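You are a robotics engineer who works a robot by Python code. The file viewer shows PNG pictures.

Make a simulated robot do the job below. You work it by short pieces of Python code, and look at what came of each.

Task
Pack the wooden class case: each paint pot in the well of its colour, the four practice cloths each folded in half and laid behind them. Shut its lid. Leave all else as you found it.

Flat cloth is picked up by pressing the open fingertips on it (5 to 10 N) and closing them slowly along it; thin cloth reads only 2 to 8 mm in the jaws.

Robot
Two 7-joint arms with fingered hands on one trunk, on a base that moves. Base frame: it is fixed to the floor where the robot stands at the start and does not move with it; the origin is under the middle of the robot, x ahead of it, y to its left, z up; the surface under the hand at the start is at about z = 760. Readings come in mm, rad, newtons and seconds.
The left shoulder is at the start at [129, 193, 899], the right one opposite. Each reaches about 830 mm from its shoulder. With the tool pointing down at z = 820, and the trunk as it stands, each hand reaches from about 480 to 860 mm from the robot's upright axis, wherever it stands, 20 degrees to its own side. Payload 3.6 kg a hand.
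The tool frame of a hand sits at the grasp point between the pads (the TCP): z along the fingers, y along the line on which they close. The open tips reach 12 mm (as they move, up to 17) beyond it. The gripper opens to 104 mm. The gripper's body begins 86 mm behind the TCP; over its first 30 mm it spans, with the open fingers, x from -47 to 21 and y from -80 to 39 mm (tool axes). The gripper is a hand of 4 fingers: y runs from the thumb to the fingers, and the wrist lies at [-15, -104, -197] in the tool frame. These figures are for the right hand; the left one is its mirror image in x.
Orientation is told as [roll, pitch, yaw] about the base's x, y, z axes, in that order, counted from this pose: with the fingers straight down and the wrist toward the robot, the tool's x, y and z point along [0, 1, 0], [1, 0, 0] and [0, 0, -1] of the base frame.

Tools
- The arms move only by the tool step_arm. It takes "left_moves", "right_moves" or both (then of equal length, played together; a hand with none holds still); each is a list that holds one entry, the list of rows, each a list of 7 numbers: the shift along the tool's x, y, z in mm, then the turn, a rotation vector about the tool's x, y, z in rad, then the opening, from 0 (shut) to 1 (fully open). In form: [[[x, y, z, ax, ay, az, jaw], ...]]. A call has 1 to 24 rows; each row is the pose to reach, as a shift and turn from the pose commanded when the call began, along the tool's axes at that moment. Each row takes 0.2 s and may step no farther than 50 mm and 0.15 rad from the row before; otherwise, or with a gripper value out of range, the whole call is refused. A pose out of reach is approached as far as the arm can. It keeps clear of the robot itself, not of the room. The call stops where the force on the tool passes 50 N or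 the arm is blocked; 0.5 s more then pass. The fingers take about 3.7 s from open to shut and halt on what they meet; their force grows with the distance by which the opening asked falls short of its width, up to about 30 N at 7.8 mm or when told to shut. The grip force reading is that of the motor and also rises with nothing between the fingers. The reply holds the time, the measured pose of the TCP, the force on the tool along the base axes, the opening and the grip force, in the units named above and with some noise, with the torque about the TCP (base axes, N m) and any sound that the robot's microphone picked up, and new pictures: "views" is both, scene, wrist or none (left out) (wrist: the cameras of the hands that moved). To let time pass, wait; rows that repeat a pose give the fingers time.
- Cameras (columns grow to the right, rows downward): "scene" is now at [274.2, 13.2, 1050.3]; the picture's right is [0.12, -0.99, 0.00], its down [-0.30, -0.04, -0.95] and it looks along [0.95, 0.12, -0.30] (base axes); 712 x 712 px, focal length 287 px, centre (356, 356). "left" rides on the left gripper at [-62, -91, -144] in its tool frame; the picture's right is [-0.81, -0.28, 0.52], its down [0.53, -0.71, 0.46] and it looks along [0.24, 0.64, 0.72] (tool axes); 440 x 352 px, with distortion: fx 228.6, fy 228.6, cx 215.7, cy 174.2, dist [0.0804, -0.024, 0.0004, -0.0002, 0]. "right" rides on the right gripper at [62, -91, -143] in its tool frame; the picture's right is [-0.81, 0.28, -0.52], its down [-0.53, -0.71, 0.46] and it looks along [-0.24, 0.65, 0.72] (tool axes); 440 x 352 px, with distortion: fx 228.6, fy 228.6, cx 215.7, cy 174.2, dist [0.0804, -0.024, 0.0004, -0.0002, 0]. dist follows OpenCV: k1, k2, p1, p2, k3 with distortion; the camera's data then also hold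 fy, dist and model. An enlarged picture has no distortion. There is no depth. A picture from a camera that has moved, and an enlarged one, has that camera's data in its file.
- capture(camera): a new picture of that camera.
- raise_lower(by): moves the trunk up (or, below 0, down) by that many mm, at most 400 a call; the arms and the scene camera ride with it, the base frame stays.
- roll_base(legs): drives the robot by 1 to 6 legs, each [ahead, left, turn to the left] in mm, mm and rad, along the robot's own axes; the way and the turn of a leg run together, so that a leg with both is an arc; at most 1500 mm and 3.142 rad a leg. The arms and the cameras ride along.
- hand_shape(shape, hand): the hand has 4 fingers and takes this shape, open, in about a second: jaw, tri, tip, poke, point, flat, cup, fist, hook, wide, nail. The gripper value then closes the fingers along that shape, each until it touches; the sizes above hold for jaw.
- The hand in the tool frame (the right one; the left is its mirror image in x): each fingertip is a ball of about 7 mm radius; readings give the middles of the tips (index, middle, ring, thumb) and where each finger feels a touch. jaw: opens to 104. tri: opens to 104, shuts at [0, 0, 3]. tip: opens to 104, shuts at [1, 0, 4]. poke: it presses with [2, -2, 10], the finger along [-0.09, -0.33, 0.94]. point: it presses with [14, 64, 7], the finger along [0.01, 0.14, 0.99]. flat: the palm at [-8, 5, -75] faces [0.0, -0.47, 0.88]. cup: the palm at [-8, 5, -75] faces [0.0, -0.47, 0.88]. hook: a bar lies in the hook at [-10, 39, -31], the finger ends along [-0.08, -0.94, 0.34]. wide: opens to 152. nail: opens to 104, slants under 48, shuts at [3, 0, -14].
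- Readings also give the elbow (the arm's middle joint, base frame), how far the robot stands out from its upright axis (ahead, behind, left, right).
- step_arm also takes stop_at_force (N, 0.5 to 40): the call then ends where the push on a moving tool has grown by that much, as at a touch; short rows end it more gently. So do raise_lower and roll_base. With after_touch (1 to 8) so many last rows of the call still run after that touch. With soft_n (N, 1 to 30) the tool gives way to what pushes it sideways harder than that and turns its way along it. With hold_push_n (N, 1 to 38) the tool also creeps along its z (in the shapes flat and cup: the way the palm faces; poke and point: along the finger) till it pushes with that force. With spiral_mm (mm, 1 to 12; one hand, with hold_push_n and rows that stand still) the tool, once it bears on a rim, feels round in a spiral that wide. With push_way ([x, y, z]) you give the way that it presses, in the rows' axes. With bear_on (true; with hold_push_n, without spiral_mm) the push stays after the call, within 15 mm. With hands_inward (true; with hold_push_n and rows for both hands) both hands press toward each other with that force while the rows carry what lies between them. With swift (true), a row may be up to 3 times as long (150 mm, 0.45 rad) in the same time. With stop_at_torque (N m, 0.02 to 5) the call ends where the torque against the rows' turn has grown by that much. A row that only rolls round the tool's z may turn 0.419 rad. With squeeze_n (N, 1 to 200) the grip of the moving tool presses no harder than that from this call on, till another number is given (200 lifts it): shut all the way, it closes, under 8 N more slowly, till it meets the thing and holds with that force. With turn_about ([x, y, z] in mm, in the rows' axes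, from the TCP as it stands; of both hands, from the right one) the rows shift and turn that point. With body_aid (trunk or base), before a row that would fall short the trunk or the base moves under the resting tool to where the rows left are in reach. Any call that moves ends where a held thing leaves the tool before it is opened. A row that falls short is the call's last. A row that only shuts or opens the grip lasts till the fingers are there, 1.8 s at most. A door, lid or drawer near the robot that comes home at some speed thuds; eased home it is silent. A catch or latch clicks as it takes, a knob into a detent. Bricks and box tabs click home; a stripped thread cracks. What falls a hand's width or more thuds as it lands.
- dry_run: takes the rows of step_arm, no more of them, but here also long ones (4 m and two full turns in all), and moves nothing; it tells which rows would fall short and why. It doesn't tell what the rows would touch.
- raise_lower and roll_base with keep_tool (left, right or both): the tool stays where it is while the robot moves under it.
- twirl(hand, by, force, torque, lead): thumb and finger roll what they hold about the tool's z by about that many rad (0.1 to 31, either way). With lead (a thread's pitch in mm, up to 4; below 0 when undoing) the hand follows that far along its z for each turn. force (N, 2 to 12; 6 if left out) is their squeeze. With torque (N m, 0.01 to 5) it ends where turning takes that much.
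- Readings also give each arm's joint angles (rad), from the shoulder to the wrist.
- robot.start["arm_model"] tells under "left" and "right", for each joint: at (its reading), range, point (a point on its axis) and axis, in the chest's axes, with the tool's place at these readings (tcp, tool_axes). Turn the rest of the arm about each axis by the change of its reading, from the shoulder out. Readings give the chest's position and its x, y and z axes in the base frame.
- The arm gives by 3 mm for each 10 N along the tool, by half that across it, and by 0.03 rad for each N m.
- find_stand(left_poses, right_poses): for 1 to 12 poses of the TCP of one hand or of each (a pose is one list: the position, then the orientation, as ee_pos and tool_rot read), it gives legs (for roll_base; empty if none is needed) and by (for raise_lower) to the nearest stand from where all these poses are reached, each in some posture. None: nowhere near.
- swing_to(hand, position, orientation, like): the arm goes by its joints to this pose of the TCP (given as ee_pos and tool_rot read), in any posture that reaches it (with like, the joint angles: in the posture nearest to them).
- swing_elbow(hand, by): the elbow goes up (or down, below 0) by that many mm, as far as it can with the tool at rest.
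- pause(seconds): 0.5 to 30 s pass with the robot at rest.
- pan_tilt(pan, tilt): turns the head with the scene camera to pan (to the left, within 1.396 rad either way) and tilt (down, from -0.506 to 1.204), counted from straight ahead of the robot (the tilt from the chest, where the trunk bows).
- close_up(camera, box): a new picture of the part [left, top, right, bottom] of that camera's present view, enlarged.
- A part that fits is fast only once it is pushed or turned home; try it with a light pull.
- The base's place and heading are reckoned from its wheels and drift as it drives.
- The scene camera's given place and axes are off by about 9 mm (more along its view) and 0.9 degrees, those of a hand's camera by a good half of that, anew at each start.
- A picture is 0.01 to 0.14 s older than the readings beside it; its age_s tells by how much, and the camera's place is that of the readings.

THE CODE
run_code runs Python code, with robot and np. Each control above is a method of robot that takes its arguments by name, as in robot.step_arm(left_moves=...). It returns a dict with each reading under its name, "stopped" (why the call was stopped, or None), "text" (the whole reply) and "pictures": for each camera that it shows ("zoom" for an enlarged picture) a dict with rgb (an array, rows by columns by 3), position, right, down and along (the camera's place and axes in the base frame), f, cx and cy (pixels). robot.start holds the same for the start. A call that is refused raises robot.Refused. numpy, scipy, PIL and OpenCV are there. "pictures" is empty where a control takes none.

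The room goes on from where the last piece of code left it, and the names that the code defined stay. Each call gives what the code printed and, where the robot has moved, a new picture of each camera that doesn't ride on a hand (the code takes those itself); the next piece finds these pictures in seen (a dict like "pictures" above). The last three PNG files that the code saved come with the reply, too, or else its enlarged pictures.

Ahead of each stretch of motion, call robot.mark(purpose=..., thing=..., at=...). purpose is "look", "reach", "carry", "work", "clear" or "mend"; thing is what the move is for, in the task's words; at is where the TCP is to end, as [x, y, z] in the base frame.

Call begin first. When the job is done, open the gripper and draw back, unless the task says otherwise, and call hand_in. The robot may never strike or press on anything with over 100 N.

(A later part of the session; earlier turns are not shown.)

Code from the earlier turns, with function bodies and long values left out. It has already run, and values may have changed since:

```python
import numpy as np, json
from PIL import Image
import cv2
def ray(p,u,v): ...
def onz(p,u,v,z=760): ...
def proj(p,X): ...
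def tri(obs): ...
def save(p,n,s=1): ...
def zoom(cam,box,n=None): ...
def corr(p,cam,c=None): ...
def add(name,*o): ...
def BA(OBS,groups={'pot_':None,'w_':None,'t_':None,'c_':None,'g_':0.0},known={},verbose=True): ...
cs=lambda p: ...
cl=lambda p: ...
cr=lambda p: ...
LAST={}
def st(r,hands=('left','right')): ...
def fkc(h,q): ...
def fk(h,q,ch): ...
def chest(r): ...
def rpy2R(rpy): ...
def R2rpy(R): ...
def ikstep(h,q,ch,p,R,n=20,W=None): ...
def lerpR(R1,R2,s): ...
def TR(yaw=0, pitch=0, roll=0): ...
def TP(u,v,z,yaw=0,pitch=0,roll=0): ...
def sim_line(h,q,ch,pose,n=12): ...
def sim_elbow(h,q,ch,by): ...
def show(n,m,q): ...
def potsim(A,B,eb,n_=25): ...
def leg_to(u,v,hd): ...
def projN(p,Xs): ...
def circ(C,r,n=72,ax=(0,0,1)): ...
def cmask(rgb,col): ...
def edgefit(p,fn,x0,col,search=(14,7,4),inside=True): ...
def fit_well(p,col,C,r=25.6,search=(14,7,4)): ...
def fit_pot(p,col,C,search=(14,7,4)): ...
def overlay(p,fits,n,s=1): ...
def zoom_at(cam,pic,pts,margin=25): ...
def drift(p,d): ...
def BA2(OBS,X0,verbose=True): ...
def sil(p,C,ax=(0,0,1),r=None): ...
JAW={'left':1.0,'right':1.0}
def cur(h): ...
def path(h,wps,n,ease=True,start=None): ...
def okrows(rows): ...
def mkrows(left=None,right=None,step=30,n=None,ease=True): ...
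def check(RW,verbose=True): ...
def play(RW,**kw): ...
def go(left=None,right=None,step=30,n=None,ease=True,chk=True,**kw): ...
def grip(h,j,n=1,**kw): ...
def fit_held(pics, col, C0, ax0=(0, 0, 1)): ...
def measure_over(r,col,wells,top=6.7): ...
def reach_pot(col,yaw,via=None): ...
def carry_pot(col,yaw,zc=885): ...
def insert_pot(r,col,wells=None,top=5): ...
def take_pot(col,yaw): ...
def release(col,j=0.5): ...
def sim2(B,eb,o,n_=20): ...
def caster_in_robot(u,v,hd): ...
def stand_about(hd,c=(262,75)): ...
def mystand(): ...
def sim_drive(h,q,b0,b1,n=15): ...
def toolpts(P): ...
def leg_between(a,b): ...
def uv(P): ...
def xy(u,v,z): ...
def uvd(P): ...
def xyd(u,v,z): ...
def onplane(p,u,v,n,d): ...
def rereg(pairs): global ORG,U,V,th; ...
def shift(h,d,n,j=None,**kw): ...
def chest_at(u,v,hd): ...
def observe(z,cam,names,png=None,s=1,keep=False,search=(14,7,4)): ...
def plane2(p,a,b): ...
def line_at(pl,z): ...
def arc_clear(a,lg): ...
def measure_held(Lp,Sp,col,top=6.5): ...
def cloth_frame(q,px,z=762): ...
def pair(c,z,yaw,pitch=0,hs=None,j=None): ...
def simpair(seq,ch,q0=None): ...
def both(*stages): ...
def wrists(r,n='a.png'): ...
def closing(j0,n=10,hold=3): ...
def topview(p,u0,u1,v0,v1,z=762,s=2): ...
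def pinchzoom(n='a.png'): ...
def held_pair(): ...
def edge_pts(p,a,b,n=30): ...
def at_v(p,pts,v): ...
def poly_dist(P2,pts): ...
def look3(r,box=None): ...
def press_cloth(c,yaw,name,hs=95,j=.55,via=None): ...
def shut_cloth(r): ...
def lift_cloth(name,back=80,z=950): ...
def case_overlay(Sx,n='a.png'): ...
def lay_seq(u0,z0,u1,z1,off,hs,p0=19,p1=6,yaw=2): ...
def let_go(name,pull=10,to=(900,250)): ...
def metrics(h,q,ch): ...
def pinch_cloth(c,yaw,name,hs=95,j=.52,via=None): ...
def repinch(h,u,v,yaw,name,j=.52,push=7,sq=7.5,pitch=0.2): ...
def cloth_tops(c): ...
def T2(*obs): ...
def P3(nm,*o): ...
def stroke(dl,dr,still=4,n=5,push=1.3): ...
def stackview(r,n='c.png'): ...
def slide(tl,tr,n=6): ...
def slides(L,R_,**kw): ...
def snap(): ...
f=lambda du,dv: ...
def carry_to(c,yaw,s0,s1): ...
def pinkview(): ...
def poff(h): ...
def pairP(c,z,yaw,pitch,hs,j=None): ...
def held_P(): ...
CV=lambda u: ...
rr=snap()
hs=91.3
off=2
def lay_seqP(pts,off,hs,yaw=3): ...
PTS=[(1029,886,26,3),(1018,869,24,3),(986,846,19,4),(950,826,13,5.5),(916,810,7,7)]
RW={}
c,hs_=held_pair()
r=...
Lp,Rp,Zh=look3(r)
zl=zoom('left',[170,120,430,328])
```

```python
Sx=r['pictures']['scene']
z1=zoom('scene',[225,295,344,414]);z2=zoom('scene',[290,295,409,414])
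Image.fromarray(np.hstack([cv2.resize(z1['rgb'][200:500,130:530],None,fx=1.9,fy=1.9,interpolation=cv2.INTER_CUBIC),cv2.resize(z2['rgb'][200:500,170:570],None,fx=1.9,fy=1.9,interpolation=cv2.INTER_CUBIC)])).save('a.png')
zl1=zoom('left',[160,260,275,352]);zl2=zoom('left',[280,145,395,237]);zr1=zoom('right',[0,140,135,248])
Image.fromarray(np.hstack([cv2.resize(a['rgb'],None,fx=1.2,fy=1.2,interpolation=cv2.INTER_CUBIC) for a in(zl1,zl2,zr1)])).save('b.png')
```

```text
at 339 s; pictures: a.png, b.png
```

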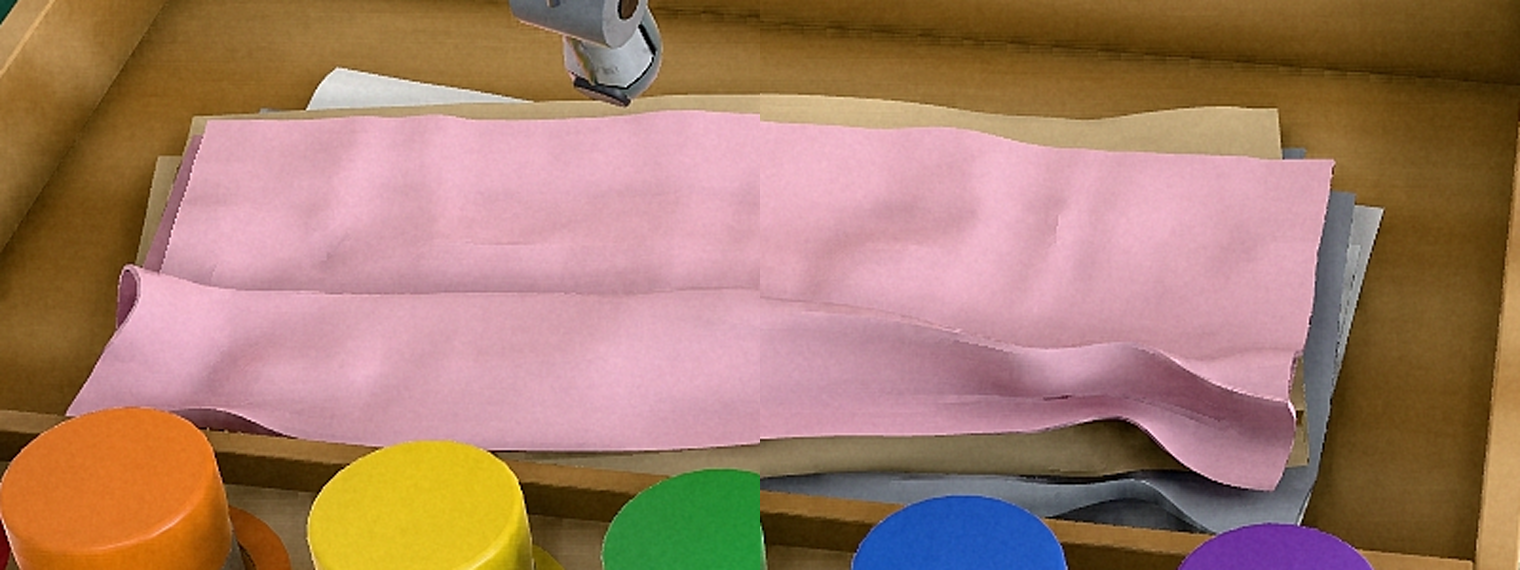

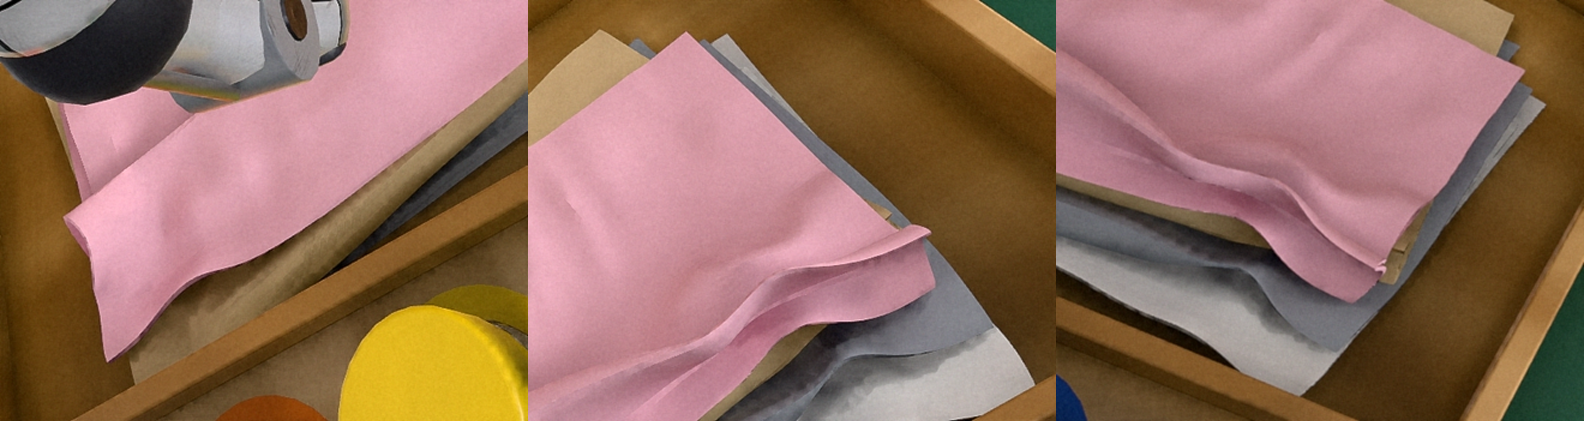

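```python
k=1.2
s1=lambda x,y:(cs(z1),130+x/1.9,200+y/1.9);s2=lambda x,y:(cs(z2),170+(x-760)/1.9,200+y/1.9)
l1=lambda x,y:(cl(zl1),x/k,y/k);l2=lambda x,y:(cl(zl2),(x-528)/k,y/k);r1=lambda x,y:(cr(zr1),(x-1056)/k,y/k)
P3('crest L',s1(130,266),l1(65,216));P3('fold L',s1(68,414),l1(108,361))
P3('hem R',s2(1334,161),l2(686,32),r1(1523,69));P3('crest R',s2(1290,402),l2(930,233),r1(1385,262));P3('fold R',s2(1272,490),l2(933,287),r1(1352,302))
P3('crest R2',s2(1135,344),l2(755,262),r1(1290,170));P3('fold R2',s2(1125,420),l2(800,327),r1(1245,220))
P3('tan hump R',s2(1305,413),l2(892,214),r1(1393,250))
print(uv(onz(*s1(207,121),777)))
# dense check: brightness match of scene and left views over heights
zl=zoom('left',[205,165,365,293])
out=[]
for zz in(785,795,805): out.append(np.vstack([topview(cs(Zh),860,970,230,510,zz,1.8),topview(cl(zl),860,970,230,510,zz,1.8),topview(cr(Rp),860,970,230,510,zz,1.8)]))
Image.fromarray(np.hstack(out)).save('c.png')
```

```text
crest L [902.5 487.5 798.4] [0.1, 0.1]
fold L [870.1 487.3 787.4] [0.2, 0.2]
hem R [1006.1  249.5  782.1] [0.7, 0.7, 0.6]
crest R [910.5 242.2 799. ] [0.6, 1.1, 1.3]
fold R [908.1 245.1 777.4] [0.4, 0.6, 0.2]
crest R2 [922.4 275.  798.4] [1.0, 1.3, 0.8]
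fold R2 [907.3 274.9 792.1] [1.2, 0.8, 1.6]
tan hump R [923.6 242.8 784.9] [1.4, 1.3, 1.9]
[974.1 508.6 777. ]
at 339 s; pictures: c.png
```

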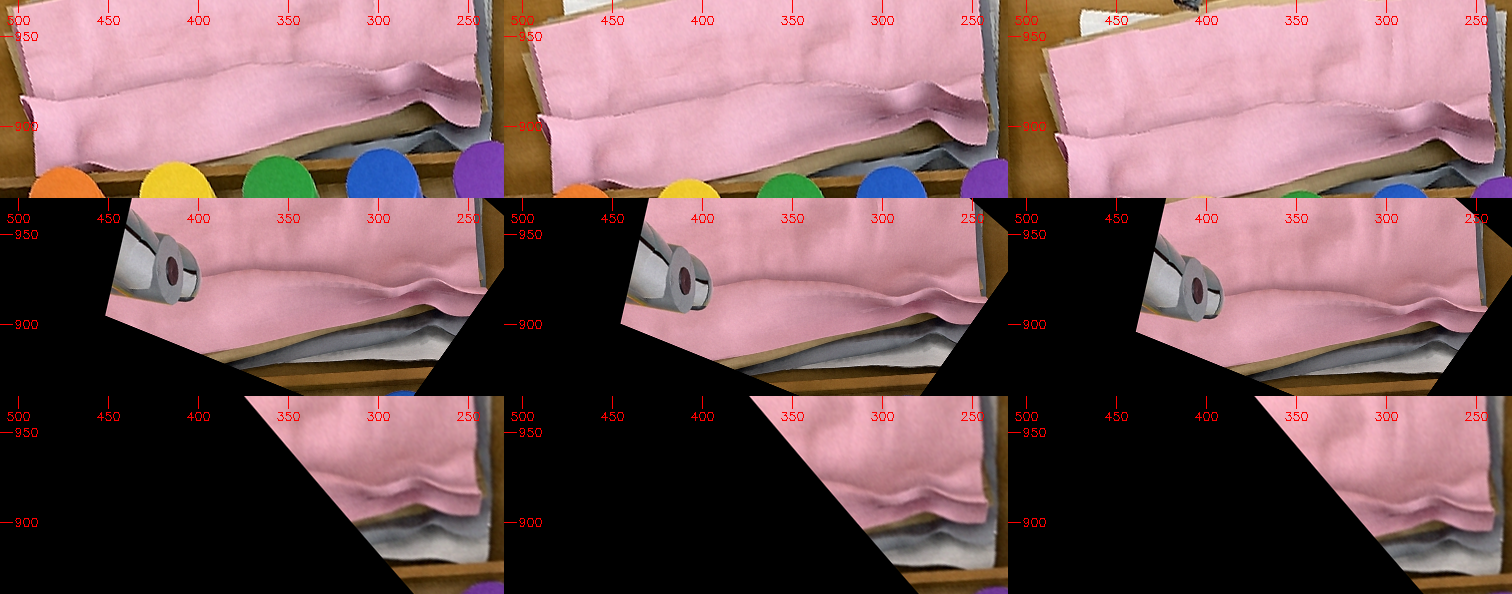

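```python
zk=zoom('scene',[262,140,381,259]);Image.fromarray(zk['rgb'][230:430,230:480]).resize((750,600),Image.BICUBIC).save('a.png')
Lk=rr['pictures']['left'];Image.fromarray(Lk['rgb'][25:85,85:160]).resize((750,600),Image.BICUBIC).save('b.png')
zh=zoom('right',[110,90,230,186]);zh2=zoom('left',[260,60,380,156])
Image.fromarray(np.hstack([cv2.resize(a['rgb'],None,fx=1.5,fy=1.5,interpolation=cv2.INTER_CUBIC) for a in(zh2,zh)])).save('c.png')
print(uv(cs(zk)['position']),uv(cl(Lk)['position']))
```

```text
[ 459.3  173.2 1221.6] [ 785.7  190.2 1079.7]
at 339 s; pictures: a.png, b.png, c.png
```

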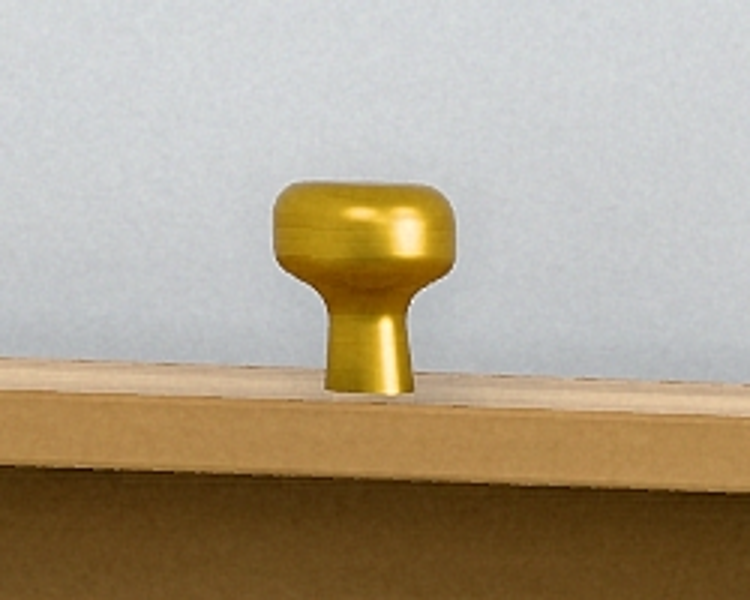

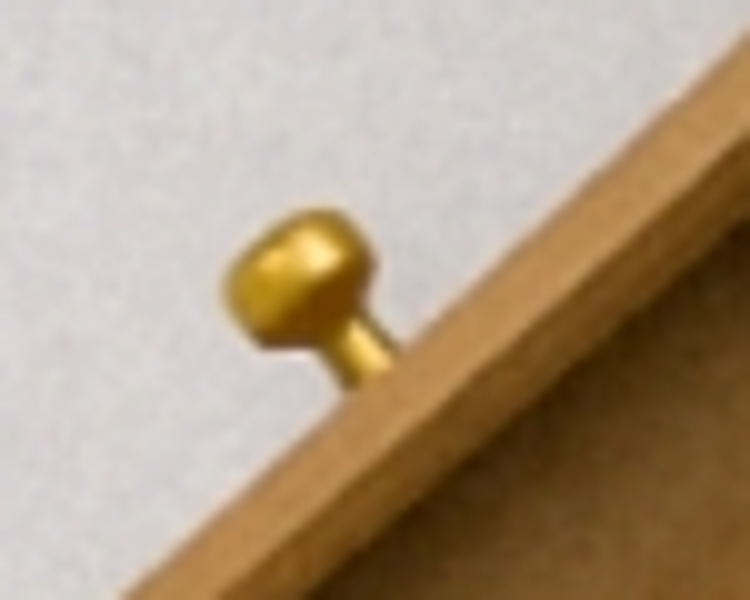

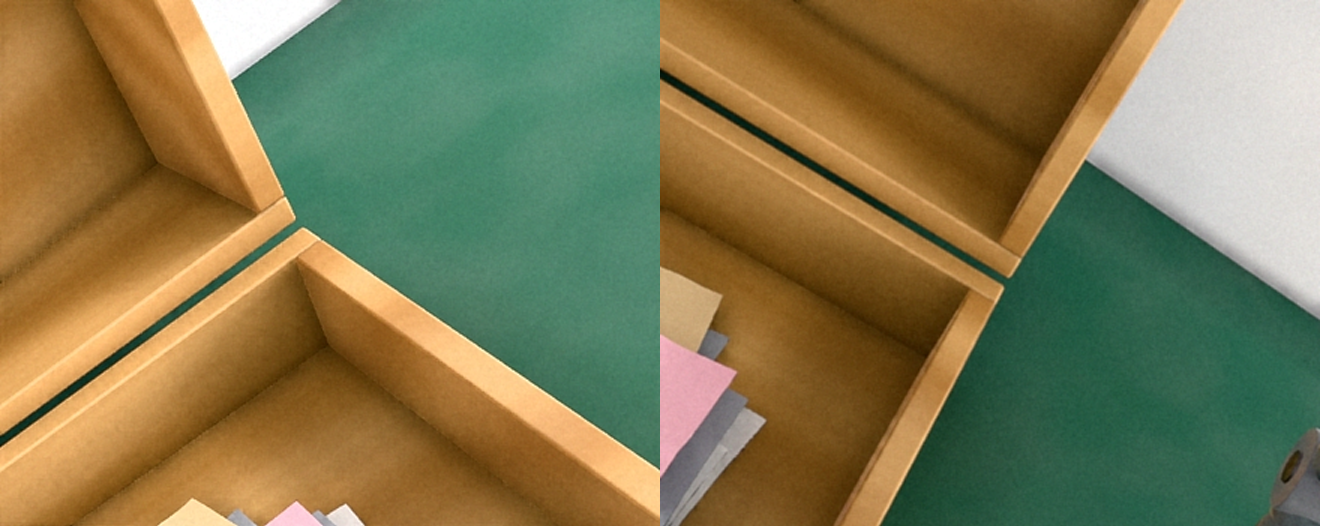

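```python
KH=P3('knob head',(cs(zk),230+365/3,230+232/3),(cl(Lk),85+298/10-.5,25+277/10-.5))
print('head dia',182/3/zk['f']*np.linalg.norm(xy(*KH)-cs(zk)['position']),'px/mm',3*zk['f']/np.linalg.norm(xy(*KH)-cs(zk)['position']))
cBR=P3('case BR',(cl(zh2),304/1.5,228/1.5),(cr(zh),(1004-660)/1.5,287/1.5),(cs(Zh),636,313))
lBR=P3('lid BR',(cl(zh2),296/1.5,219/1.5),(cr(zh),(1011-660)/1.5,276/1.5),(cs(Zh),636,306))
Sx=robot.capture(camera='scene')['pictures']['scene']
zt=zoom('scene',[230,170,410,350],'a.png')
Rk=rr['pictures']['right'];Image.fromarray(np.hstack([cv2.resize(Lk['rgb'],None,fx=1.6,fy=1.6),cv2.resize(Rk['rgb'],None,fx=1.6,fy=1.6)])).save('b.png')
for nm,px in(('FL',(34,515)),('FR',(614,573)),('BR',(636,313)),('BL',(207,277))): print(nm,uv(onz(cs(Zh),*px,799)).round(1))
```

```text
knob head [1130.4  383.6 1079.9] [0.5, 0.5]
head dia 25.32313452108868 px/mm 7.187103944357025
case BR [1070.8  205.6  797.3] [1.0, 0.7, 1.6]
lid BR [1071.4  206.2  802. ] [0.1, 0.6, 0.6]
FL [782.9 540.6 799. ]
FR [807.2 190.3 799. ]
BR [1065.6  205.8  799. ]
BL [1047.6  554.1  799. ]
at 339 s; pictures: a.png, b.png
```

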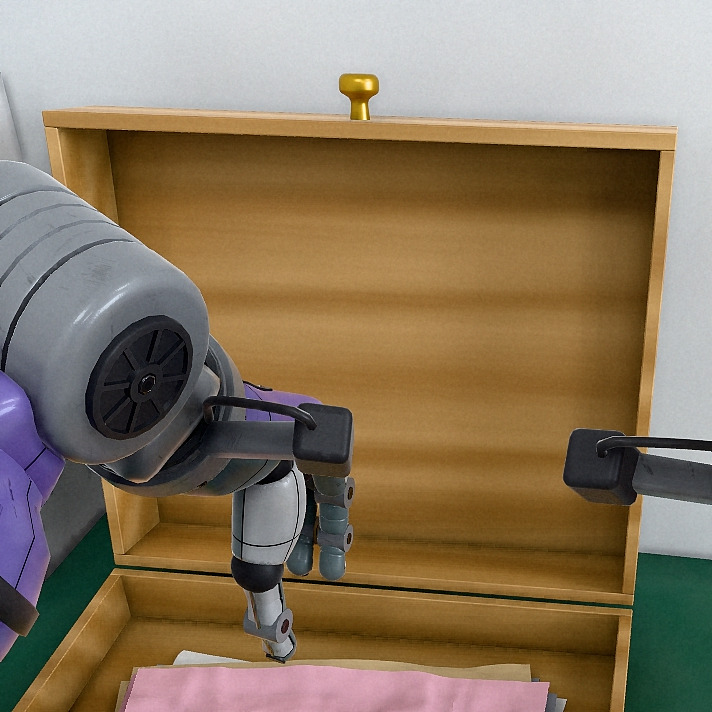

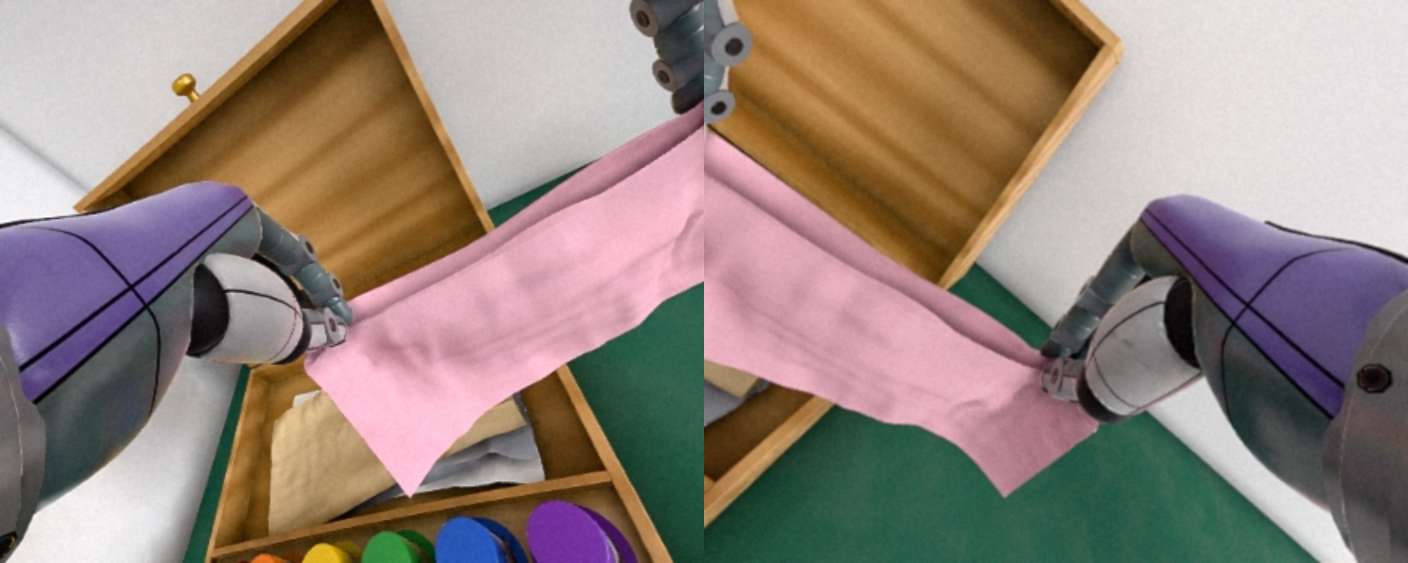

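```python
tR=P3('top R',(cs(zt),677,127),(cr(Rk),(1117-704)/1.6,37/1.6))
tL=P3('top L',(cs(zt),43,111),(cl(Lk),76/1.6,207/1.6))
print('yaw top',np.degrees(np.arctan2((tR-tL)[0],(tL-tR)[1])),np.linalg.norm(tR-tL))
YC=3.7;ev=np.array([-np.sin(np.radians(YC)),np.cos(np.radians(YC)),0]);eu=np.array([np.cos(np.radians(YC)),np.sin(np.radians(YC)),0])
H0=np.array([1072.5,205.9,799])+ev*175.5;print('hinge mid',H0)
for nm,x in(('tR',tR),('tL',tL),('knob',KH)):
    d=x-H0;print(nm,round(d@eu,1),round(d@ev,1),round(d[2],1),'rad',round(np.hypot(d@eu,d[2]),1),'ang',round(np.degrees(np.arctan2(d[2],-(d@eu))),1))
```

```text
top R [1116.4  210.6 1068.5] [1.7, 1.7]
top L [1104.   561.3 1064.1] [0.4, 0.4]
yaw top 2.0302253469978795 350.93361721783776
hinge mid [1061.2  381.   799. ]
tR 44.1 -173.7 269.5 rad 273.1 ang 99.3
tL 54.4 177.1 265.1 rad 270.6 ang 101.6
knob 69.2 -1.9 280.9 rad 289.3 ang 103.8
at 339 s; pictures: none, as the robot has not moved
```

```python
def RK(phi,psi=0,sgn=1):
    a=np.radians(YC+psi);e_u=xyd(np.cos(a),np.sin(a),0);e_v=xyd(-np.sin(a),np.cos(a),0)
    zt_=e_u*np.cos(np.radians(phi))-np.array([0,0,1.])*np.sin(np.radians(phi));y=sgn*e_v;return np.c_[np.cross(y,zt_),y,zt_]
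KR,KA0,KA1,KV=289.3,103.8,3.6,-1.0
def KP(ang,rad=None,dv=0):
    rad=rad or KR;a=np.radians(ang);return xy(*(H0-eu*rad*np.cos(a)+ev*(KV+dv)+[0,0,rad*np.sin(a)]))
def simlid(h,stand,p0,p1,psi=0,q=None,verbose=True):
    ch=chest_at(*stand);q=np.array(LAST[h+'_joint angles']) if q is None else q
    R0_=RK(p0,psi);pre=KP(KA0)-R0_[:,2]*70
    p,R,_,_=fk(h,q,ch)
    seq=[('mid',((p+pre)/2+xyd(-30,0,20),lerpR(R,R0_,.5))),('pre',(pre,R0_)),('at',(KP(KA0),R0_))]
    for s in(.2,.4,.6,.8,1): seq.append(('a%.0f'%(KA0+(KA1-KA0)*s),(KP(KA0+(KA1-KA0)*s),RK(p0+(p1-p0)*s,psi*(1-s)))))
    for nm,ps in seq:
        q,m=sim_line(h,q,ch,ps,16)
        if verbose: show(nm,m,q)
    return q
b0=mystand()
for hd in(b0[2],-10,-25):
    for p0 in(10,25):
        print('heading',round(hd),'phi0',p0,'shoulder',uv(fk('left',np.array(LAST['left_joint angles']),chest_at(b0[0],b0[1],hd))[2][1]).round());simlid('left',(b0[0],b0[1],hd),p0,35)
```

```text
heading 11 phi0 10 shoulder [ 307.  340. 1102.]
mid          wall    67 tab    72 lim 0.63@6 err 0.0 elbow [543. 467. 939.] [1.49, 0.31, -0.55, 1.69, 0.06, -1.3, 1.34]
pre          wall   110 tab    65 lim 0.25@2 err 0.0 elbow [ 608.  334. 1016.] [1.77, -0.16, -0.45, 0.86, -0.78, -1.15, 2.48]
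at           wall   237 tab   141 lim 0.04@4 err 39.0 elbow [ 618.  308. 1119.] [2.1, -0.26, -0.27, 0.07, -1.08, -0.83, 2.85]
a84          wall   237 tab   352 lim 0.00@1 err 996.3 elbow [ 502.  235. 1323.] [2.97, -0.4, -0.7, 0.03, -1.55, -1.02, 3.0]
a64          wall   237 tab   352 lim 0.00@1 err 831.1 elbow [ 502.  236. 1324.] [2.97, -0.4, -0.64, 0.03, -1.5, -1.11, 3.0]
a44          wall   237 tab   352 lim 0.00@1 err 870.7 elbow [ 501.  237. 1325.] [2.97, -0.4, -0.6, 0.03, -1.51, -1.12, 3.0]
a24          wall   237 tab   352 lim 0.00@1 err 939.1 elbow [ 501.  238. 1325.] [2.97, -0.4, -0.56, 0.03, -1.51, -1.13, 3.0]
a4           wall   237 tab   352 lim 0.00@1 err 1024.7 elbow [ 500.  239. 1326.] [2.97, -0.4, -0.52, 0.03, -1.51, -1.14, 3.0]
heading 11 phi0 25 shoulder [ 307.  340. 1102.]
mid          wall    69 tab    96 lim 0.55@6 err 0.0 elbow [565. 462. 973.] [1.62, 0.29, -0.61, 1.59, 0.12, -1.46, 1.31]
pre          wall   114 tab    97 lim 0.23@2 err 0.0 elbow [ 620.  328. 1094.] [2.03, -0.18, -0.55, 0.57, -0.46, -1.26, 2.3]
at           wall   237 tab   222 lim 0.14@2 err 48.0 elbow [ 619.  315. 1114.] [2.09, -0.23, -0.37, 0.26, -0.65, -1.02, 2.4]
a84          wall   237 tab   144 lim 0.19@2 err 0.1 elbow [ 610.  331. 1024.] [1.79, -0.17, -0.38, 0.98, -0.63, -1.41, 2.11]
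a64          wall   226 tab    61 lim 0.23@2 err 0.1 elbow [574. 344. 938.] [1.5, -0.11, -0.43, 1.58, -0.66, -1.7, 1.92]
a44          wall   216 tab    32 lim 0.19@6 err 0.0 elbow [520. 354. 872.] [1.23, -0.03, -0.5, 1.95, -0.72, -1.82, 1.88]
a24          wall   204 tab    35 lim 0.19@6 err 0.1 elbow [445. 366. 822.] [0.96, 0.05, -0.58, 2.1, -0.78, -1.79, 1.98]
a4           wall   192 tab    32 lim 0.23@6 err 0.1 elbow [381. 378. 800.] [0.75, 0.13, -0.63, 2.03, -0.81, -1.63, 2.19]
heading -10 phi0 10 shoulder [ 376.  311. 1102.]
mid          wall   133 tab    42 lim 0.58@4 err 0.0 elbow [602. 433. 922.] [1.31, 0.57, -0.41, 1.93, 0.04, -1.34, 1.38]
pre          wall   140 tab    30 lim 0.59@4 err 0.0 elbow [646. 339. 946.] [1.51, 0.26, -0.21, 1.39, -0.72, -1.31, 2.24]
at           wall   232 tab    69 lim 0.56@7 err 0.1 elbow [ 673.  321. 1002.] [1.72, 0.22, -0.25, 0.9, -0.79, -1.09, 2.45]
a84          wall   229 tab    54 lim 0.56@6 err 0.1 elbow [639. 341. 934.] [1.46, 0.26, -0.19, 1.55, -0.67, -1.45, 2.11]
a64          wall   216 tab     6 lim 0.29@6 err 0.0 elbow [599. 354. 886.] [1.25, 0.28, -0.18, 1.98, -0.67, -1.71, 1.94]
a44          wall   204 tab   -10 lim 0.15@6 err 0.0 elbow [539. 366. 840.] [1.0, 0.28, -0.19, 2.27, -0.72, -1.85, 1.9]
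a24          wall   189 tab     4 lim 0.13@4 err 0.1 elbow [457. 381. 807.] [0.7, 0.29, -0.23, 2.38, -0.78, -1.83, 2.01]
a4           wall   178 tab    31 lim 0.13@4 err 0.1 elbow [390. 392. 799.] [0.47, 0.29, -0.26, 2.28, -0.79, -1.69, 2.22]
heading -10 phi0 25 shoulder [ 376.  311. 1102.]
mid          wall   145 tab    73 lim 0.48@6 err 0.0 elbow [628. 423. 953.] [1.47, 0.56, -0.48, 1.85, 0.12, -1.53, 1.34]
pre          wall   149 tab    72 lim 0.45@6 err 0.0 elbow [ 672.  351. 1008.] [1.73, 0.33, -0.35, 1.25, -0.46, -1.54, 2.08]
at           wall   220 tab   130 lim 0.48@6 err 0.1 elbow [ 685.  323. 1053.] [1.89, 0.25, -0.39, 0.75, -0.51, -1.25, 2.24]
a84          wall   206 tab    96 lim 0.34@6 err 0.1 elbow [658. 364. 976.] [1.61, 0.36, -0.34, 1.47, -0.45, -1.67, 2.04]
a64          wall   179 tab    45 lim 0.07@6 err 0.0 elbow [622. 391. 925.] [1.39, 0.43, -0.31, 1.93, -0.46, -1.94, 1.97]
a44          wall   169 tab    -6 lim 0.00@6 err 1.1 elbow [562. 382. 860.] [1.09, 0.36, -0.24, 2.25, -0.63, -2.01, 1.88]
a24          wall   169 tab    -5 lim 0.00@6 err 0.1 elbow [476. 401. 819.] [0.76, 0.37, -0.28, 2.38, -0.7, -1.95, 2.03]
a4           wall   155 tab    31 lim 0.07@6 err 0.1 elbow [402. 415. 807.] [0.5, 0.38, -0.32, 2.28, -0.75, -1.75, 2.29]
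heading -25 phi0 10 shoulder [ 417.  276. 1102.]
mid          wall   157 tab    41 lim 0.37@4 err 0.0 elbow [633. 413. 921.] [1.1, 0.79, -0.25, 2.14, 0.03, -1.37, 1.46]
pre          wall   157 tab    20 lim 0.38@4 err 0.0 elbow [666. 342. 924.] [1.29, 0.56, 0.03, 1.63, -0.61, -1.39, 2.18]
at           wall   229 tab    45 lim 0.63@6 err 0.1 elbow [693. 323. 960.] [1.48, 0.54, -0.04, 1.24, -0.67, -1.19, 2.3]
a84          wall   223 tab    36 lim 0.47@6 err 0.1 elbow [659. 347. 916.] [1.25, 0.56, 0.06, 1.77, -0.57, -1.53, 2.06]
a64          wall   206 tab    -2 lim 0.21@6 err 0.0 elbow [618. 364. 878.] [1.03, 0.55, 0.13, 2.17, -0.56, -1.8, 1.93]
a44          wall   192 tab   -23 lim 0.07@4 err 0.1 elbow [553. 378. 839.] [0.76, 0.49, 0.17, 2.45, -0.61, -1.92, 1.92]
a24          wall   180 tab    -9 lim 0.00@4 err 14.6 elbow [458. 390. 813.] [0.43, 0.38, 0.14, 2.51, -0.68, -1.85, 2.06]
a4           wall   174 tab    35 lim 0.00@4 err 0.1 elbow [385. 396. 814.] [0.2, 0.3, 0.09, 2.42, -0.73, -1.67, 2.27]
heading -25 phi0 25 shoulder [ 417.  276. 1102.]
mid          wall   174 tab    68 lim 0.42@6 err 0.0 elbow [662. 396. 948.] [1.29, 0.78, -0.34, 2.08, 0.14, -1.58, 1.4]
pre          wall   171 tab    66 lim 0.36@6 err 0.0 elbow [696. 356. 984.] [1.53, 0.67, -0.14, 1.51, -0.38, -1.64, 2.02]
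at           wall   215 tab   105 lim 0.38@6 err 0.1 elbow [ 710.  333. 1005.] [1.65, 0.62, -0.2, 1.14, -0.43, -1.4, 2.12]
a84          wall   198 tab    80 lim 0.25@6 err 0.1 elbow [680. 372. 960.] [1.4, 0.7, -0.1, 1.69, -0.36, -1.76, 2.01]
a64          wall   170 tab    39 lim 0.00@6 err 2.0 elbow [641. 398. 919.] [1.13, 0.72, 0.02, 2.11, -0.36, -2.01, 1.96]
a44          wall   174 tab   -27 lim 0.00@6 err 2.1 elbow [573. 360. 843.] [0.85, 0.46, 0.18, 2.42, -0.6, -2.01, 1.77]
a24          wall   197 tab   -24 lim 0.00@4 err 13.8 elbow [465. 373. 808.] [0.48, 0.34, 0.17, 2.51, -0.68, -1.88, 1.95]
a4           wall   188 tab    35 lim 0.00@4 err 0.1 elbow [378. 382. 810.] [0.2, 0.25, 0.11, 2.42, -0.75, -1.63, 2.23]
at 339 s; pictures: none, as the robot has not moved
```

```python
def RK2(ang,beta,psi,sgn=1):
    # ang: knob angle on its arc; lid angle = ang-KA1
    L=np.radians(ang-KA1);e_u,e_v,e_z=xyd(*eu),xyd(*ev),np.array([0,0,1.])
    rad=-e_u*np.cos(L)+e_z*np.sin(L);nrm=e_u*np.sin(L)+e_z*np.cos(L);k_=-rad
    s,c_=np.sin(np.radians(psi)),np.cos(np.radians(psi))
    y=sgn*(c_*e_v-s*nrm);t=c_*nrm+s*e_v
    z_=np.cos(np.radians(beta))*k_+np.sin(np.radians(beta))*t
    return np.c_[np.cross(y,z_),y,z_]
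def simlid2(h,stand,b0_,b1_,psi,sgn=1,q=None,verbose=False,bm=None):
    ch=chest_at(*stand);q=np.array(LAST[h+'_joint angles']) if q is None else q
    R0_=RK2(KA0,b0_,psi,sgn);pre=KP(KA0)-R0_[:,2]*70
    p,R,_,_=fk(h,q,ch)
    seq=[('mid',((p+pre)/2+xyd(-20,0,20),lerpR(R,R0_,.5))),('pre',(pre,R0_)),('at',(KP(KA0),R0_))]
    for s in(.2,.4,.6,.8,1): seq.append(('a%.0f'%(KA0+(KA1-KA0)*s),(KP(KA0+(KA1-KA0)*s),RK2(KA0+(KA1-KA0)*s,b0_+(b1_-b0_)*s,psi,sgn))))
    W=[];
    for nm,ps in seq:
        q,m=sim_line(h,q,ch,ps,8);W.append((m[0],m[1],m[2][0],-m[3]))
        if verbose: show(nm,m,q)
        if m[3]>10 and not verbose: break
    return np.min(W,0),q
res=[]
for hd in(0,-10):
  for sgn,psis in((1,(-15,-30,-45,-60)),(-1,(30,15,0,-15))):
    for psi in psis:
      for b0_ in(85,70):
        for b1_ in(-30,-45,-60):
            m,q=simlid2('left',(b0[0],b0[1],hd),b0_,b1_,psi,sgn);res.append((hd,sgn,psi,b0_,b1_,*m))
ok=[x for x in res if x[-1]>-2];ok.sort(key=lambda x:-min(x[5]/60,x[6]/60,x[7]/.4))
for x in ok[:20]: print(np.round(x,2).tolist())
```

```text
[0.0, 1.0, -15.0, 85.0, -45.0, 103.54, 14.17, 0.09, -0.02]
[0.0, 1.0, -15.0, 85.0, -30.0, 103.54, 9.74, 0.26, -0.02]
[0.0, 1.0, -15.0, 70.0, -30.0, 110.2, 6.81, 0.11, -0.1]
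[-10.0, 1.0, -15.0, 70.0, -30.0, 97.78, 6.5, 0.06, -0.01]
[-10.0, 1.0, -15.0, 85.0, -45.0, 123.89, 3.17, 0.03, -0.01]
[-10.0, 1.0, -15.0, 85.0, -30.0, 123.89, 2.56, 0.14, -0.01]
[0.0, 1.0, -15.0, 85.0, -60.0, 103.54, 11.45, 0.0, -1.04]
[0.0, 1.0, -30.0, 70.0, -45.0, 96.85, -5.2, 0.0, -0.61]
[-10.0, 1.0, -30.0, 70.0, -45.0, 84.1, -6.45, 0.0, -1.59]
[0.0, 1.0, -30.0, 85.0, -45.0, 96.19, -7.1, 0.1, -0.01]
[-10.0, 1.0, -30.0, 85.0, -45.0, 110.59, -7.19, 0.04, -0.01]
[0.0, 1.0, -30.0, 85.0, -60.0, 96.19, -9.93, 0.0, -0.69]
[-10.0, 1.0, -30.0, 70.0, -30.0, 76.09, -20.84, 0.12, -0.01]
[0.0, 1.0, -30.0, 70.0, -30.0, 89.85, -20.84, 0.19, -0.08]
[-10.0, 1.0, -30.0, 85.0, -30.0, 110.59, -20.84, 0.11, -0.01]
[0.0, 1.0, -30.0, 85.0, -30.0, 96.19, -20.84, 0.24, -0.01]
[0.0, 1.0, -45.0, 85.0, -60.0, 88.43, -32.64, 0.0, -0.2]
[0.0, 1.0, -45.0, 85.0, -45.0, 89.28, -34.17, 0.15, -0.05]
[0.0, 1.0, -45.0, 70.0, -45.0, 66.95, -35.38, 0.0, -0.11]
[-10.0, 1.0, -45.0, 85.0, -45.0, 74.16, -35.83, 0.1, -0.01]
at 339 s; pictures: none, as the robot has not moved
```

```python
res=[]
for hd in(25,35,45):
  for sgn,psis in((1,(20,0,-15,-30)),(-1,(45,30))):
    for psi in psis:
      for b0_ in(85,70):
        for b1_ in(-30,-45,-60):
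            m,q=simlid2('right',(b0[0],b0[1],hd),b0_,b1_,psi,sgn);res.append((hd,sgn,psi,b0_,b1_,*m))
ok=[x for x in res if x[-1]>-2];ok.sort(key=lambda x:-min(x[5]/60,(x[6]+30)/60,x[7]/.4))
for x in ok[:14]: print(np.round(x,2).tolist())
if ok: x=ok[0];simlid2('right',(b0[0],b0[1],x[0]),x[3],x[4],x[2],x[1],verbose=True)
print('left pronated');simlid2('left',(b0[0],b0[1],-10),75,-45,15,-1,verbose=True)
print('left best');simlid2('left',(b0[0],b0[1],0),85,-30,-15,1,verbose=True)
```

```text
[45.0, 1.0, 20.0, 70.0, -60.0, 483.36, 160.43, 0.41, -0.05]
[35.0, 1.0, 0.0, 70.0, -60.0, 454.08, 135.47, 0.4, -0.09]
[35.0, 1.0, 0.0, 85.0, -60.0, 463.03, 135.47, 0.34, -0.05]
[35.0, 1.0, -15.0, 70.0, -60.0, 418.23, 102.38, 0.31, -0.06]
[35.0, 1.0, 0.0, 70.0, -45.0, 456.24, 107.24, 0.31, -0.06]
[35.0, 1.0, -15.0, 85.0, -60.0, 425.08, 102.38, 0.29, -0.02]
[35.0, 1.0, 0.0, 85.0, -45.0, 460.87, 107.24, 0.29, -0.05]
[45.0, 1.0, 20.0, 70.0, -45.0, 474.79, 133.9, 0.29, -0.08]
[45.0, 1.0, 0.0, 70.0, -60.0, 468.86, 135.47, 0.27, -0.05]
[35.0, 1.0, 0.0, 70.0, -30.0, 455.84, 68.77, 0.26, -0.06]
[35.0, 1.0, -15.0, 70.0, -45.0, 430.43, 75.1, 0.25, -0.06]
[35.0, 1.0, 0.0, 85.0, -30.0, 458.36, 68.78, 0.25, -0.08]
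[35.0, 1.0, -30.0, 85.0, -60.0, 392.67, 59.39, 0.25, -0.07]
[35.0, 1.0, -15.0, 85.0, -45.0, 438.34, 75.1, 0.24, -0.02]
mid          wall   501 tab   218 lim 0.64@1 err 0.0 elbow [ 765.   24. 1138.] [2.33, 0.98, -1.59, 1.78, 0.86, -0.98, 0.41]
pre          wall   484 tab   247 lim 0.57@1 err 0.1 elbow [ 763.    4. 1138.] [2.32, 1.04, -1.45, 1.1, 1.96, -0.72, -1.64]
at           wall   497 tab   243 lim 0.47@4 err 0.0 elbow [ 765.   98. 1131.] [2.23, 0.74, -1.32, 0.5, 2.14, -0.83, -2.06]
a84          wall   496 tab   243 lim 0.55@1 err 0.0 elbow [ 761.    7. 1152.] [2.41, 1.02, -1.6, 1.25, 1.78, -0.79, -1.36]
a64          wall   484 tab   254 lim 0.44@1 err 0.0 elbow [ 754.  -19. 1162.] [2.53, 1.1, -1.71, 1.68, 1.5, -0.93, -0.85]
a44          wall   483 tab   258 lim 0.43@1 err 0.0 elbow [ 756.  -12. 1161.] [2.52, 1.08, -1.78, 1.96, 1.29, -1.07, -0.41]
a24          wall   488 tab   247 lim 0.41@4 err 0.0 elbow [ 764.   19. 1145.] [2.41, 0.99, -1.86, 2.1, 1.09, -1.15, -0.02]
a4           wall   501 tab   160 lim 0.41@4 err 0.0 elbow [ 769.   54. 1107.] [2.21, 0.88, -1.93, 2.06, 0.9, -1.14, 0.28]
left pronated
mid          wall   117 tab   104 lim 0.62@6 err 0.0 elbow [ 648.  453. 1040.] [1.81, 0.71, -0.81, 1.61, 0.76, -1.28, -0.16]
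pre          wall    82 tab   165 lim 0.78@6 err 0.0 elbow [ 633.  488. 1076.] [1.94, 0.85, -0.81, 1.26, 1.11, -0.89, -1.24]
at           wall    86 tab   197 lim 0.76@4 err 0.0 elbow [ 661.  440. 1087.] [2.0, 0.67, -0.8, 0.8, 1.26, -0.79, -1.62]
a84          wall    44 tab   181 lim 0.88@4 err 0.0 elbow [ 600.  526. 1061.] [1.81, 1.0, -0.76, 1.46, 1.2, -0.88, -1.11]
a64          wall   -17 tab   179 lim 0.63@4 err 0.0 elbow [ 520.  587. 1068.] [1.57, 1.31, -0.69, 1.88, 1.28, -0.75, -0.83]
a44          wall   -47 tab   207 lim 0.37@4 err 0.0 elbow [ 439.  617. 1122.] [1.34, 1.66, -0.79, 2.15, 1.36, -0.33, -0.7]
a24          wall   -52 tab   168 lim 0.29@4 err 0.1 elbow [ 408.  622. 1119.] [1.65, 1.75, -1.41, 2.22, 2.04, -0.08, -1.51]
a4           wall   -53 tab    79 lim 0.00@3 err 10.3 elbow [ 410.  620. 1064.] [2.62, 1.74, -2.57, 2.07, 2.86, -0.21, -2.57]
left best
mid          wall   104 tab    71 lim 0.64@6 err 0.0 elbow [583. 461. 950.] [1.48, 0.48, -0.45, 1.7, 0.29, -1.29, 1.22]
pre          wall   115 tab    64 lim 0.59@2 err 0.0 elbow [623. 379. 969.] [1.6, 0.19, -0.24, 1.31, -0.35, -1.15, 2.01]
at           wall   194 tab    94 lim 0.50@2 err 0.0 elbow [ 647.  350. 1027.] [1.81, 0.1, -0.28, 0.79, -0.47, -0.88, 2.18]
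a84          wall   190 tab    65 lim 0.51@2 err 0.0 elbow [610. 380. 945.] [1.52, 0.19, -0.29, 1.5, -0.39, -1.28, 1.93]
a64          wall   172 tab    19 lim 0.47@6 err 0.0 elbow [565. 398. 891.] [1.29, 0.26, -0.32, 1.94, -0.46, -1.53, 1.84]
a44          wall   160 tab    15 lim 0.30@4 err 0.0 elbow [503. 410. 845.] [1.03, 0.3, -0.41, 2.21, -0.65, -1.66, 1.86]
a24          wall   154 tab    44 lim 0.26@4 err 0.0 elbow [432. 416. 814.] [0.78, 0.33, -0.53, 2.25, -0.88, -1.68, 2.01]
a4           wall   155 tab    10 lim 0.28@4 err 0.0 elbow [387. 406. 801.] [0.63, 0.31, -0.61, 2.06, -1.05, -1.65, 2.27]
at 339 s; pictures: none, as the robot has not moved
```

```python
robot.mark(purpose='reach',thing="case lid's knob",at=KP(KA0).tolist())
r=robot.hand_shape(shape='tri',hand='left');st(r,('left',));JAW['left']=1.0
print(r['left_fingertips'],r['left_opening'])
rr2=snap();wrists(rr2,'a.png');z=zoom('scene',[230,230,380,380],'b.png')
res=[]
for hd in(2,-2,-6):
  for psi in(-8,-15,-22):
      for b0_ in(82,74):
        for b1_ in(-25,-32,-40):
            m,q=simlid2('left',(b0[0],b0[1],hd),b0_,b1_,psi,1);res.append((hd,1,psi,b0_,b1_,*m))
ok=[x for x in res if x[-1]>-2];ok.sort(key=lambda x:-min(x[5]/60,(x[6]+30)/50,x[7]/.3))
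for x in ok[:14]: print(np.round(x,2).tolist())
```

```text
stops so far : 1
left uvz [899.5 360.2 904.2] rot [0.005, -0.105, -0.347] F [0.2, -0.2, -0.2] open 102.8 grip 0.1 elbow [539.7 497.5 974. ] q [1.62, 0.44, -0.78, 1.527, 0.632, -1.384, 0.51]
t 340.2 base uv [261.8 135.6] head 10.6 chest [353.6, 26.9, 1112.0] [0.8327, -0.1294, -0.5384]
[[-9.6, 55.9, 4.6], [9.2, 59.3, 3.9], [26.6, -7.4, -51.4], [-0.2, -59.4, 2.1]] 102.8
[2.0, 1.0, -8.0, 82.0, -25.0, 102.17, 11.96, 0.28, -0.04]
[2.0, 1.0, -15.0, 82.0, -32.0, 99.65, 9.48, 0.26, -0.05]
[-2.0, 1.0, -8.0, 82.0, -25.0, 114.39, 11.47, 0.23, -0.03]
[-2.0, 1.0, -15.0, 82.0, -32.0, 110.26, 9.0, 0.23, -0.02]
[2.0, 1.0, -8.0, 82.0, -32.0, 102.17, 18.14, 0.2, -0.04]
[2.0, 1.0, -22.0, 82.0, -32.0, 97.12, 1.49, 0.28, -0.03]
[-6.0, 1.0, -15.0, 82.0, -32.0, 119.04, 8.77, 0.19, -0.01]
[-6.0, 1.0, -8.0, 82.0, -25.0, 124.81, 5.7, 0.19, -0.01]
[-2.0, 1.0, -22.0, 82.0, -32.0, 106.09, 0.82, 0.23, -0.01]
[-6.0, 1.0, -22.0, 82.0, -32.0, 113.21, 0.38, 0.18, -0.01]
[2.0, 1.0, -22.0, 74.0, -32.0, 101.89, -0.54, 0.19, -0.08]
[-2.0, 1.0, -8.0, 82.0, -32.0, 114.39, 11.27, 0.18, -0.03]
[-2.0, 1.0, -22.0, 74.0, -32.0, 108.76, -1.19, 0.17, -0.02]
[-6.0, 1.0, -15.0, 74.0, -25.0, 108.28, -2.22, 0.18, -0.01]
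at 340 s; pictures: scene, a.png, b.png
```

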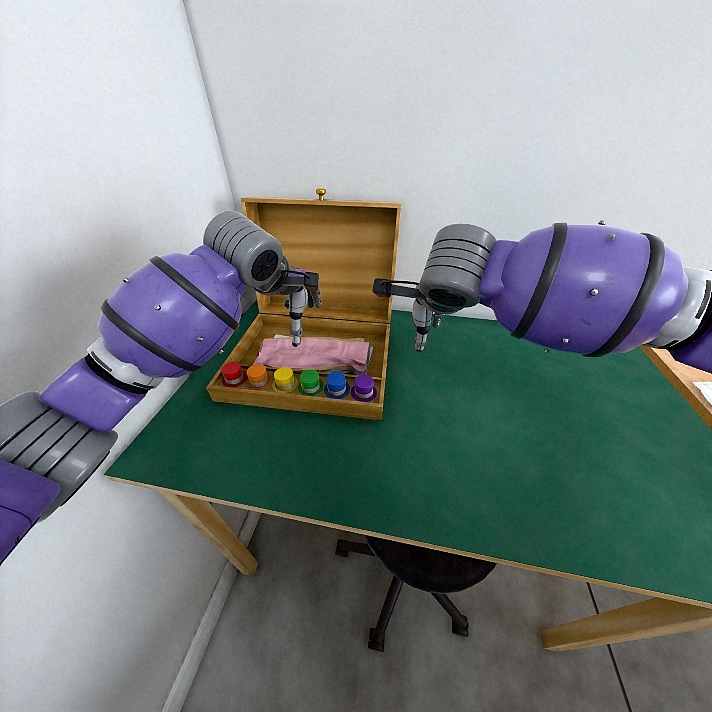

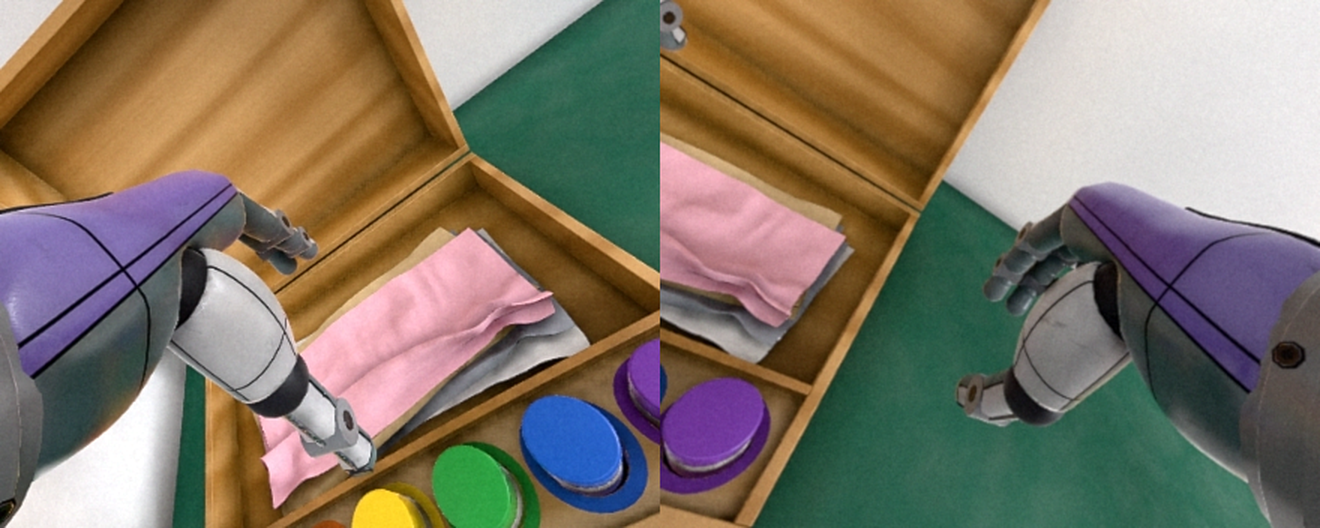

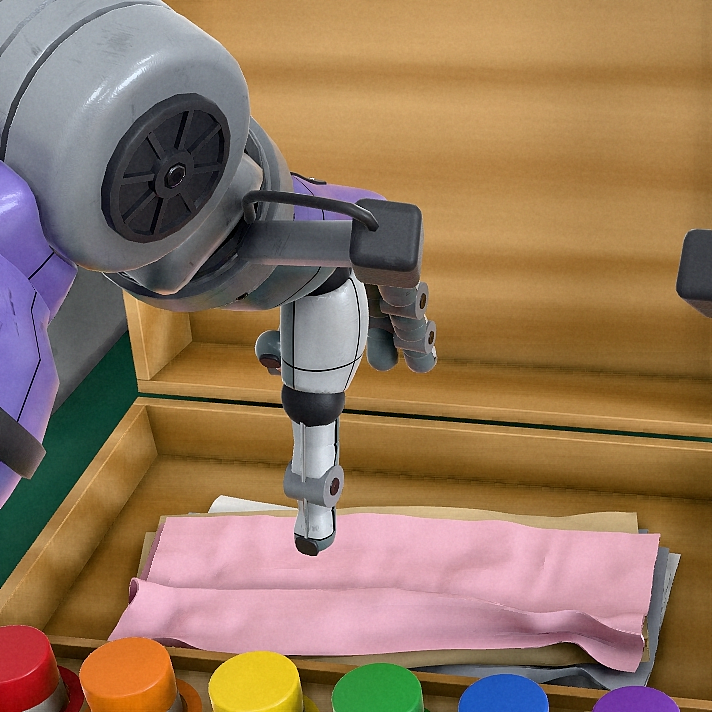

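```python
r=robot.roll_base(legs=[[0,0,float(np.radians(-0.5-mystand()[2]))]]);st(r);print(r['stopped'])
Sx=r['pictures']['scene'];P=proj(cs(Sx),KP(KA0));zk2=zoom('scene',[P[0]-59,P[1]-59,P[0]+60,P[1]+60]);im=zk2['rgb'].copy();Pk=proj(cs(zk2),xy(*KH));cv2.circle(im,tuple(np.round(Pk).astype(int)),3,(255,0,255),1);print(Pk)
Image.fromarray(im[256:456,231:481]).resize((750,600),Image.BICUBIC).save('b.png')
z=case_overlay(Sx,'a.png')
PSI,B0,B1=-12,81,-30
simlid2('left',mystand(),B0,B1,PSI,1,verbose=True)
```

```text
stops so far : 1
left uvz [931.3 235.  904.3] rot [0.005, -0.105, -0.538] F [0.3, -0.2, -0.2] open 103.0 grip 0.1 elbow [603.5 437.4 975. ] q [1.62, 0.44, -0.782, 1.527, 0.63, -1.386, 0.511]
right uvz [889.4  18.8 904.6] rot [0.003, -0.112, -0.529] F [0.4, 0.1, 0.1] open 45.6 grip 0.1 elbow [ 610.3 -219.4 1088. ] q [2.089, 0.62, -1.541, 1.738, 0.792, -1.389, 1.37]
t 341.4 base uv [265.  130.6] head -0.4 chest [350.6, 15.0, 1112.0] [0.7932, -0.2846, -0.5384]
None
[358. 356.]
FL [ 46.  495.7]
FR [645.2 468.8]
BR [652.1 217.6]
BL [218.1 231.8]
mid          wall   112 tab    76 lim 0.64@6 err 0.0 elbow [593. 453. 956.] [1.51, 0.48, -0.47, 1.7, 0.26, -1.35, 1.24]
pre          wall   123 tab    73 lim 0.61@2 err 0.0 elbow [634. 377. 986.] [1.66, 0.21, -0.3, 1.29, -0.34, -1.26, 2.01]
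at           wall   197 tab   110 lim 0.51@2 err 0.0 elbow [ 655.  346. 1040.] [1.85, 0.11, -0.34, 0.76, -0.43, -0.98, 2.18]
a84          wall   190 tab    77 lim 0.53@2 err 0.0 elbow [620. 380. 957.] [1.56, 0.22, -0.34, 1.48, -0.38, -1.38, 1.96]
a64          wall   168 tab    26 lim 0.37@6 err 0.0 elbow [577. 402. 903.] [1.33, 0.3, -0.37, 1.93, -0.44, -1.64, 1.88]
a44          wall   152 tab    16 lim 0.24@6 err 0.0 elbow [517. 418. 856.] [1.08, 0.35, -0.44, 2.21, -0.6, -1.77, 1.91]
a24          wall   143 tab    33 lim 0.24@6 err 0.0 elbow [446. 427. 823.] [0.82, 0.39, -0.56, 2.27, -0.81, -1.77, 2.07]
a4           wall   143 tab    12 lim 0.25@6 err 0.0 elbow [398. 422. 809.] [0.65, 0.38, -0.64, 2.1, -0.96, -1.71, 2.33]
at 341 s; pictures: scene, b.png, a.png
```

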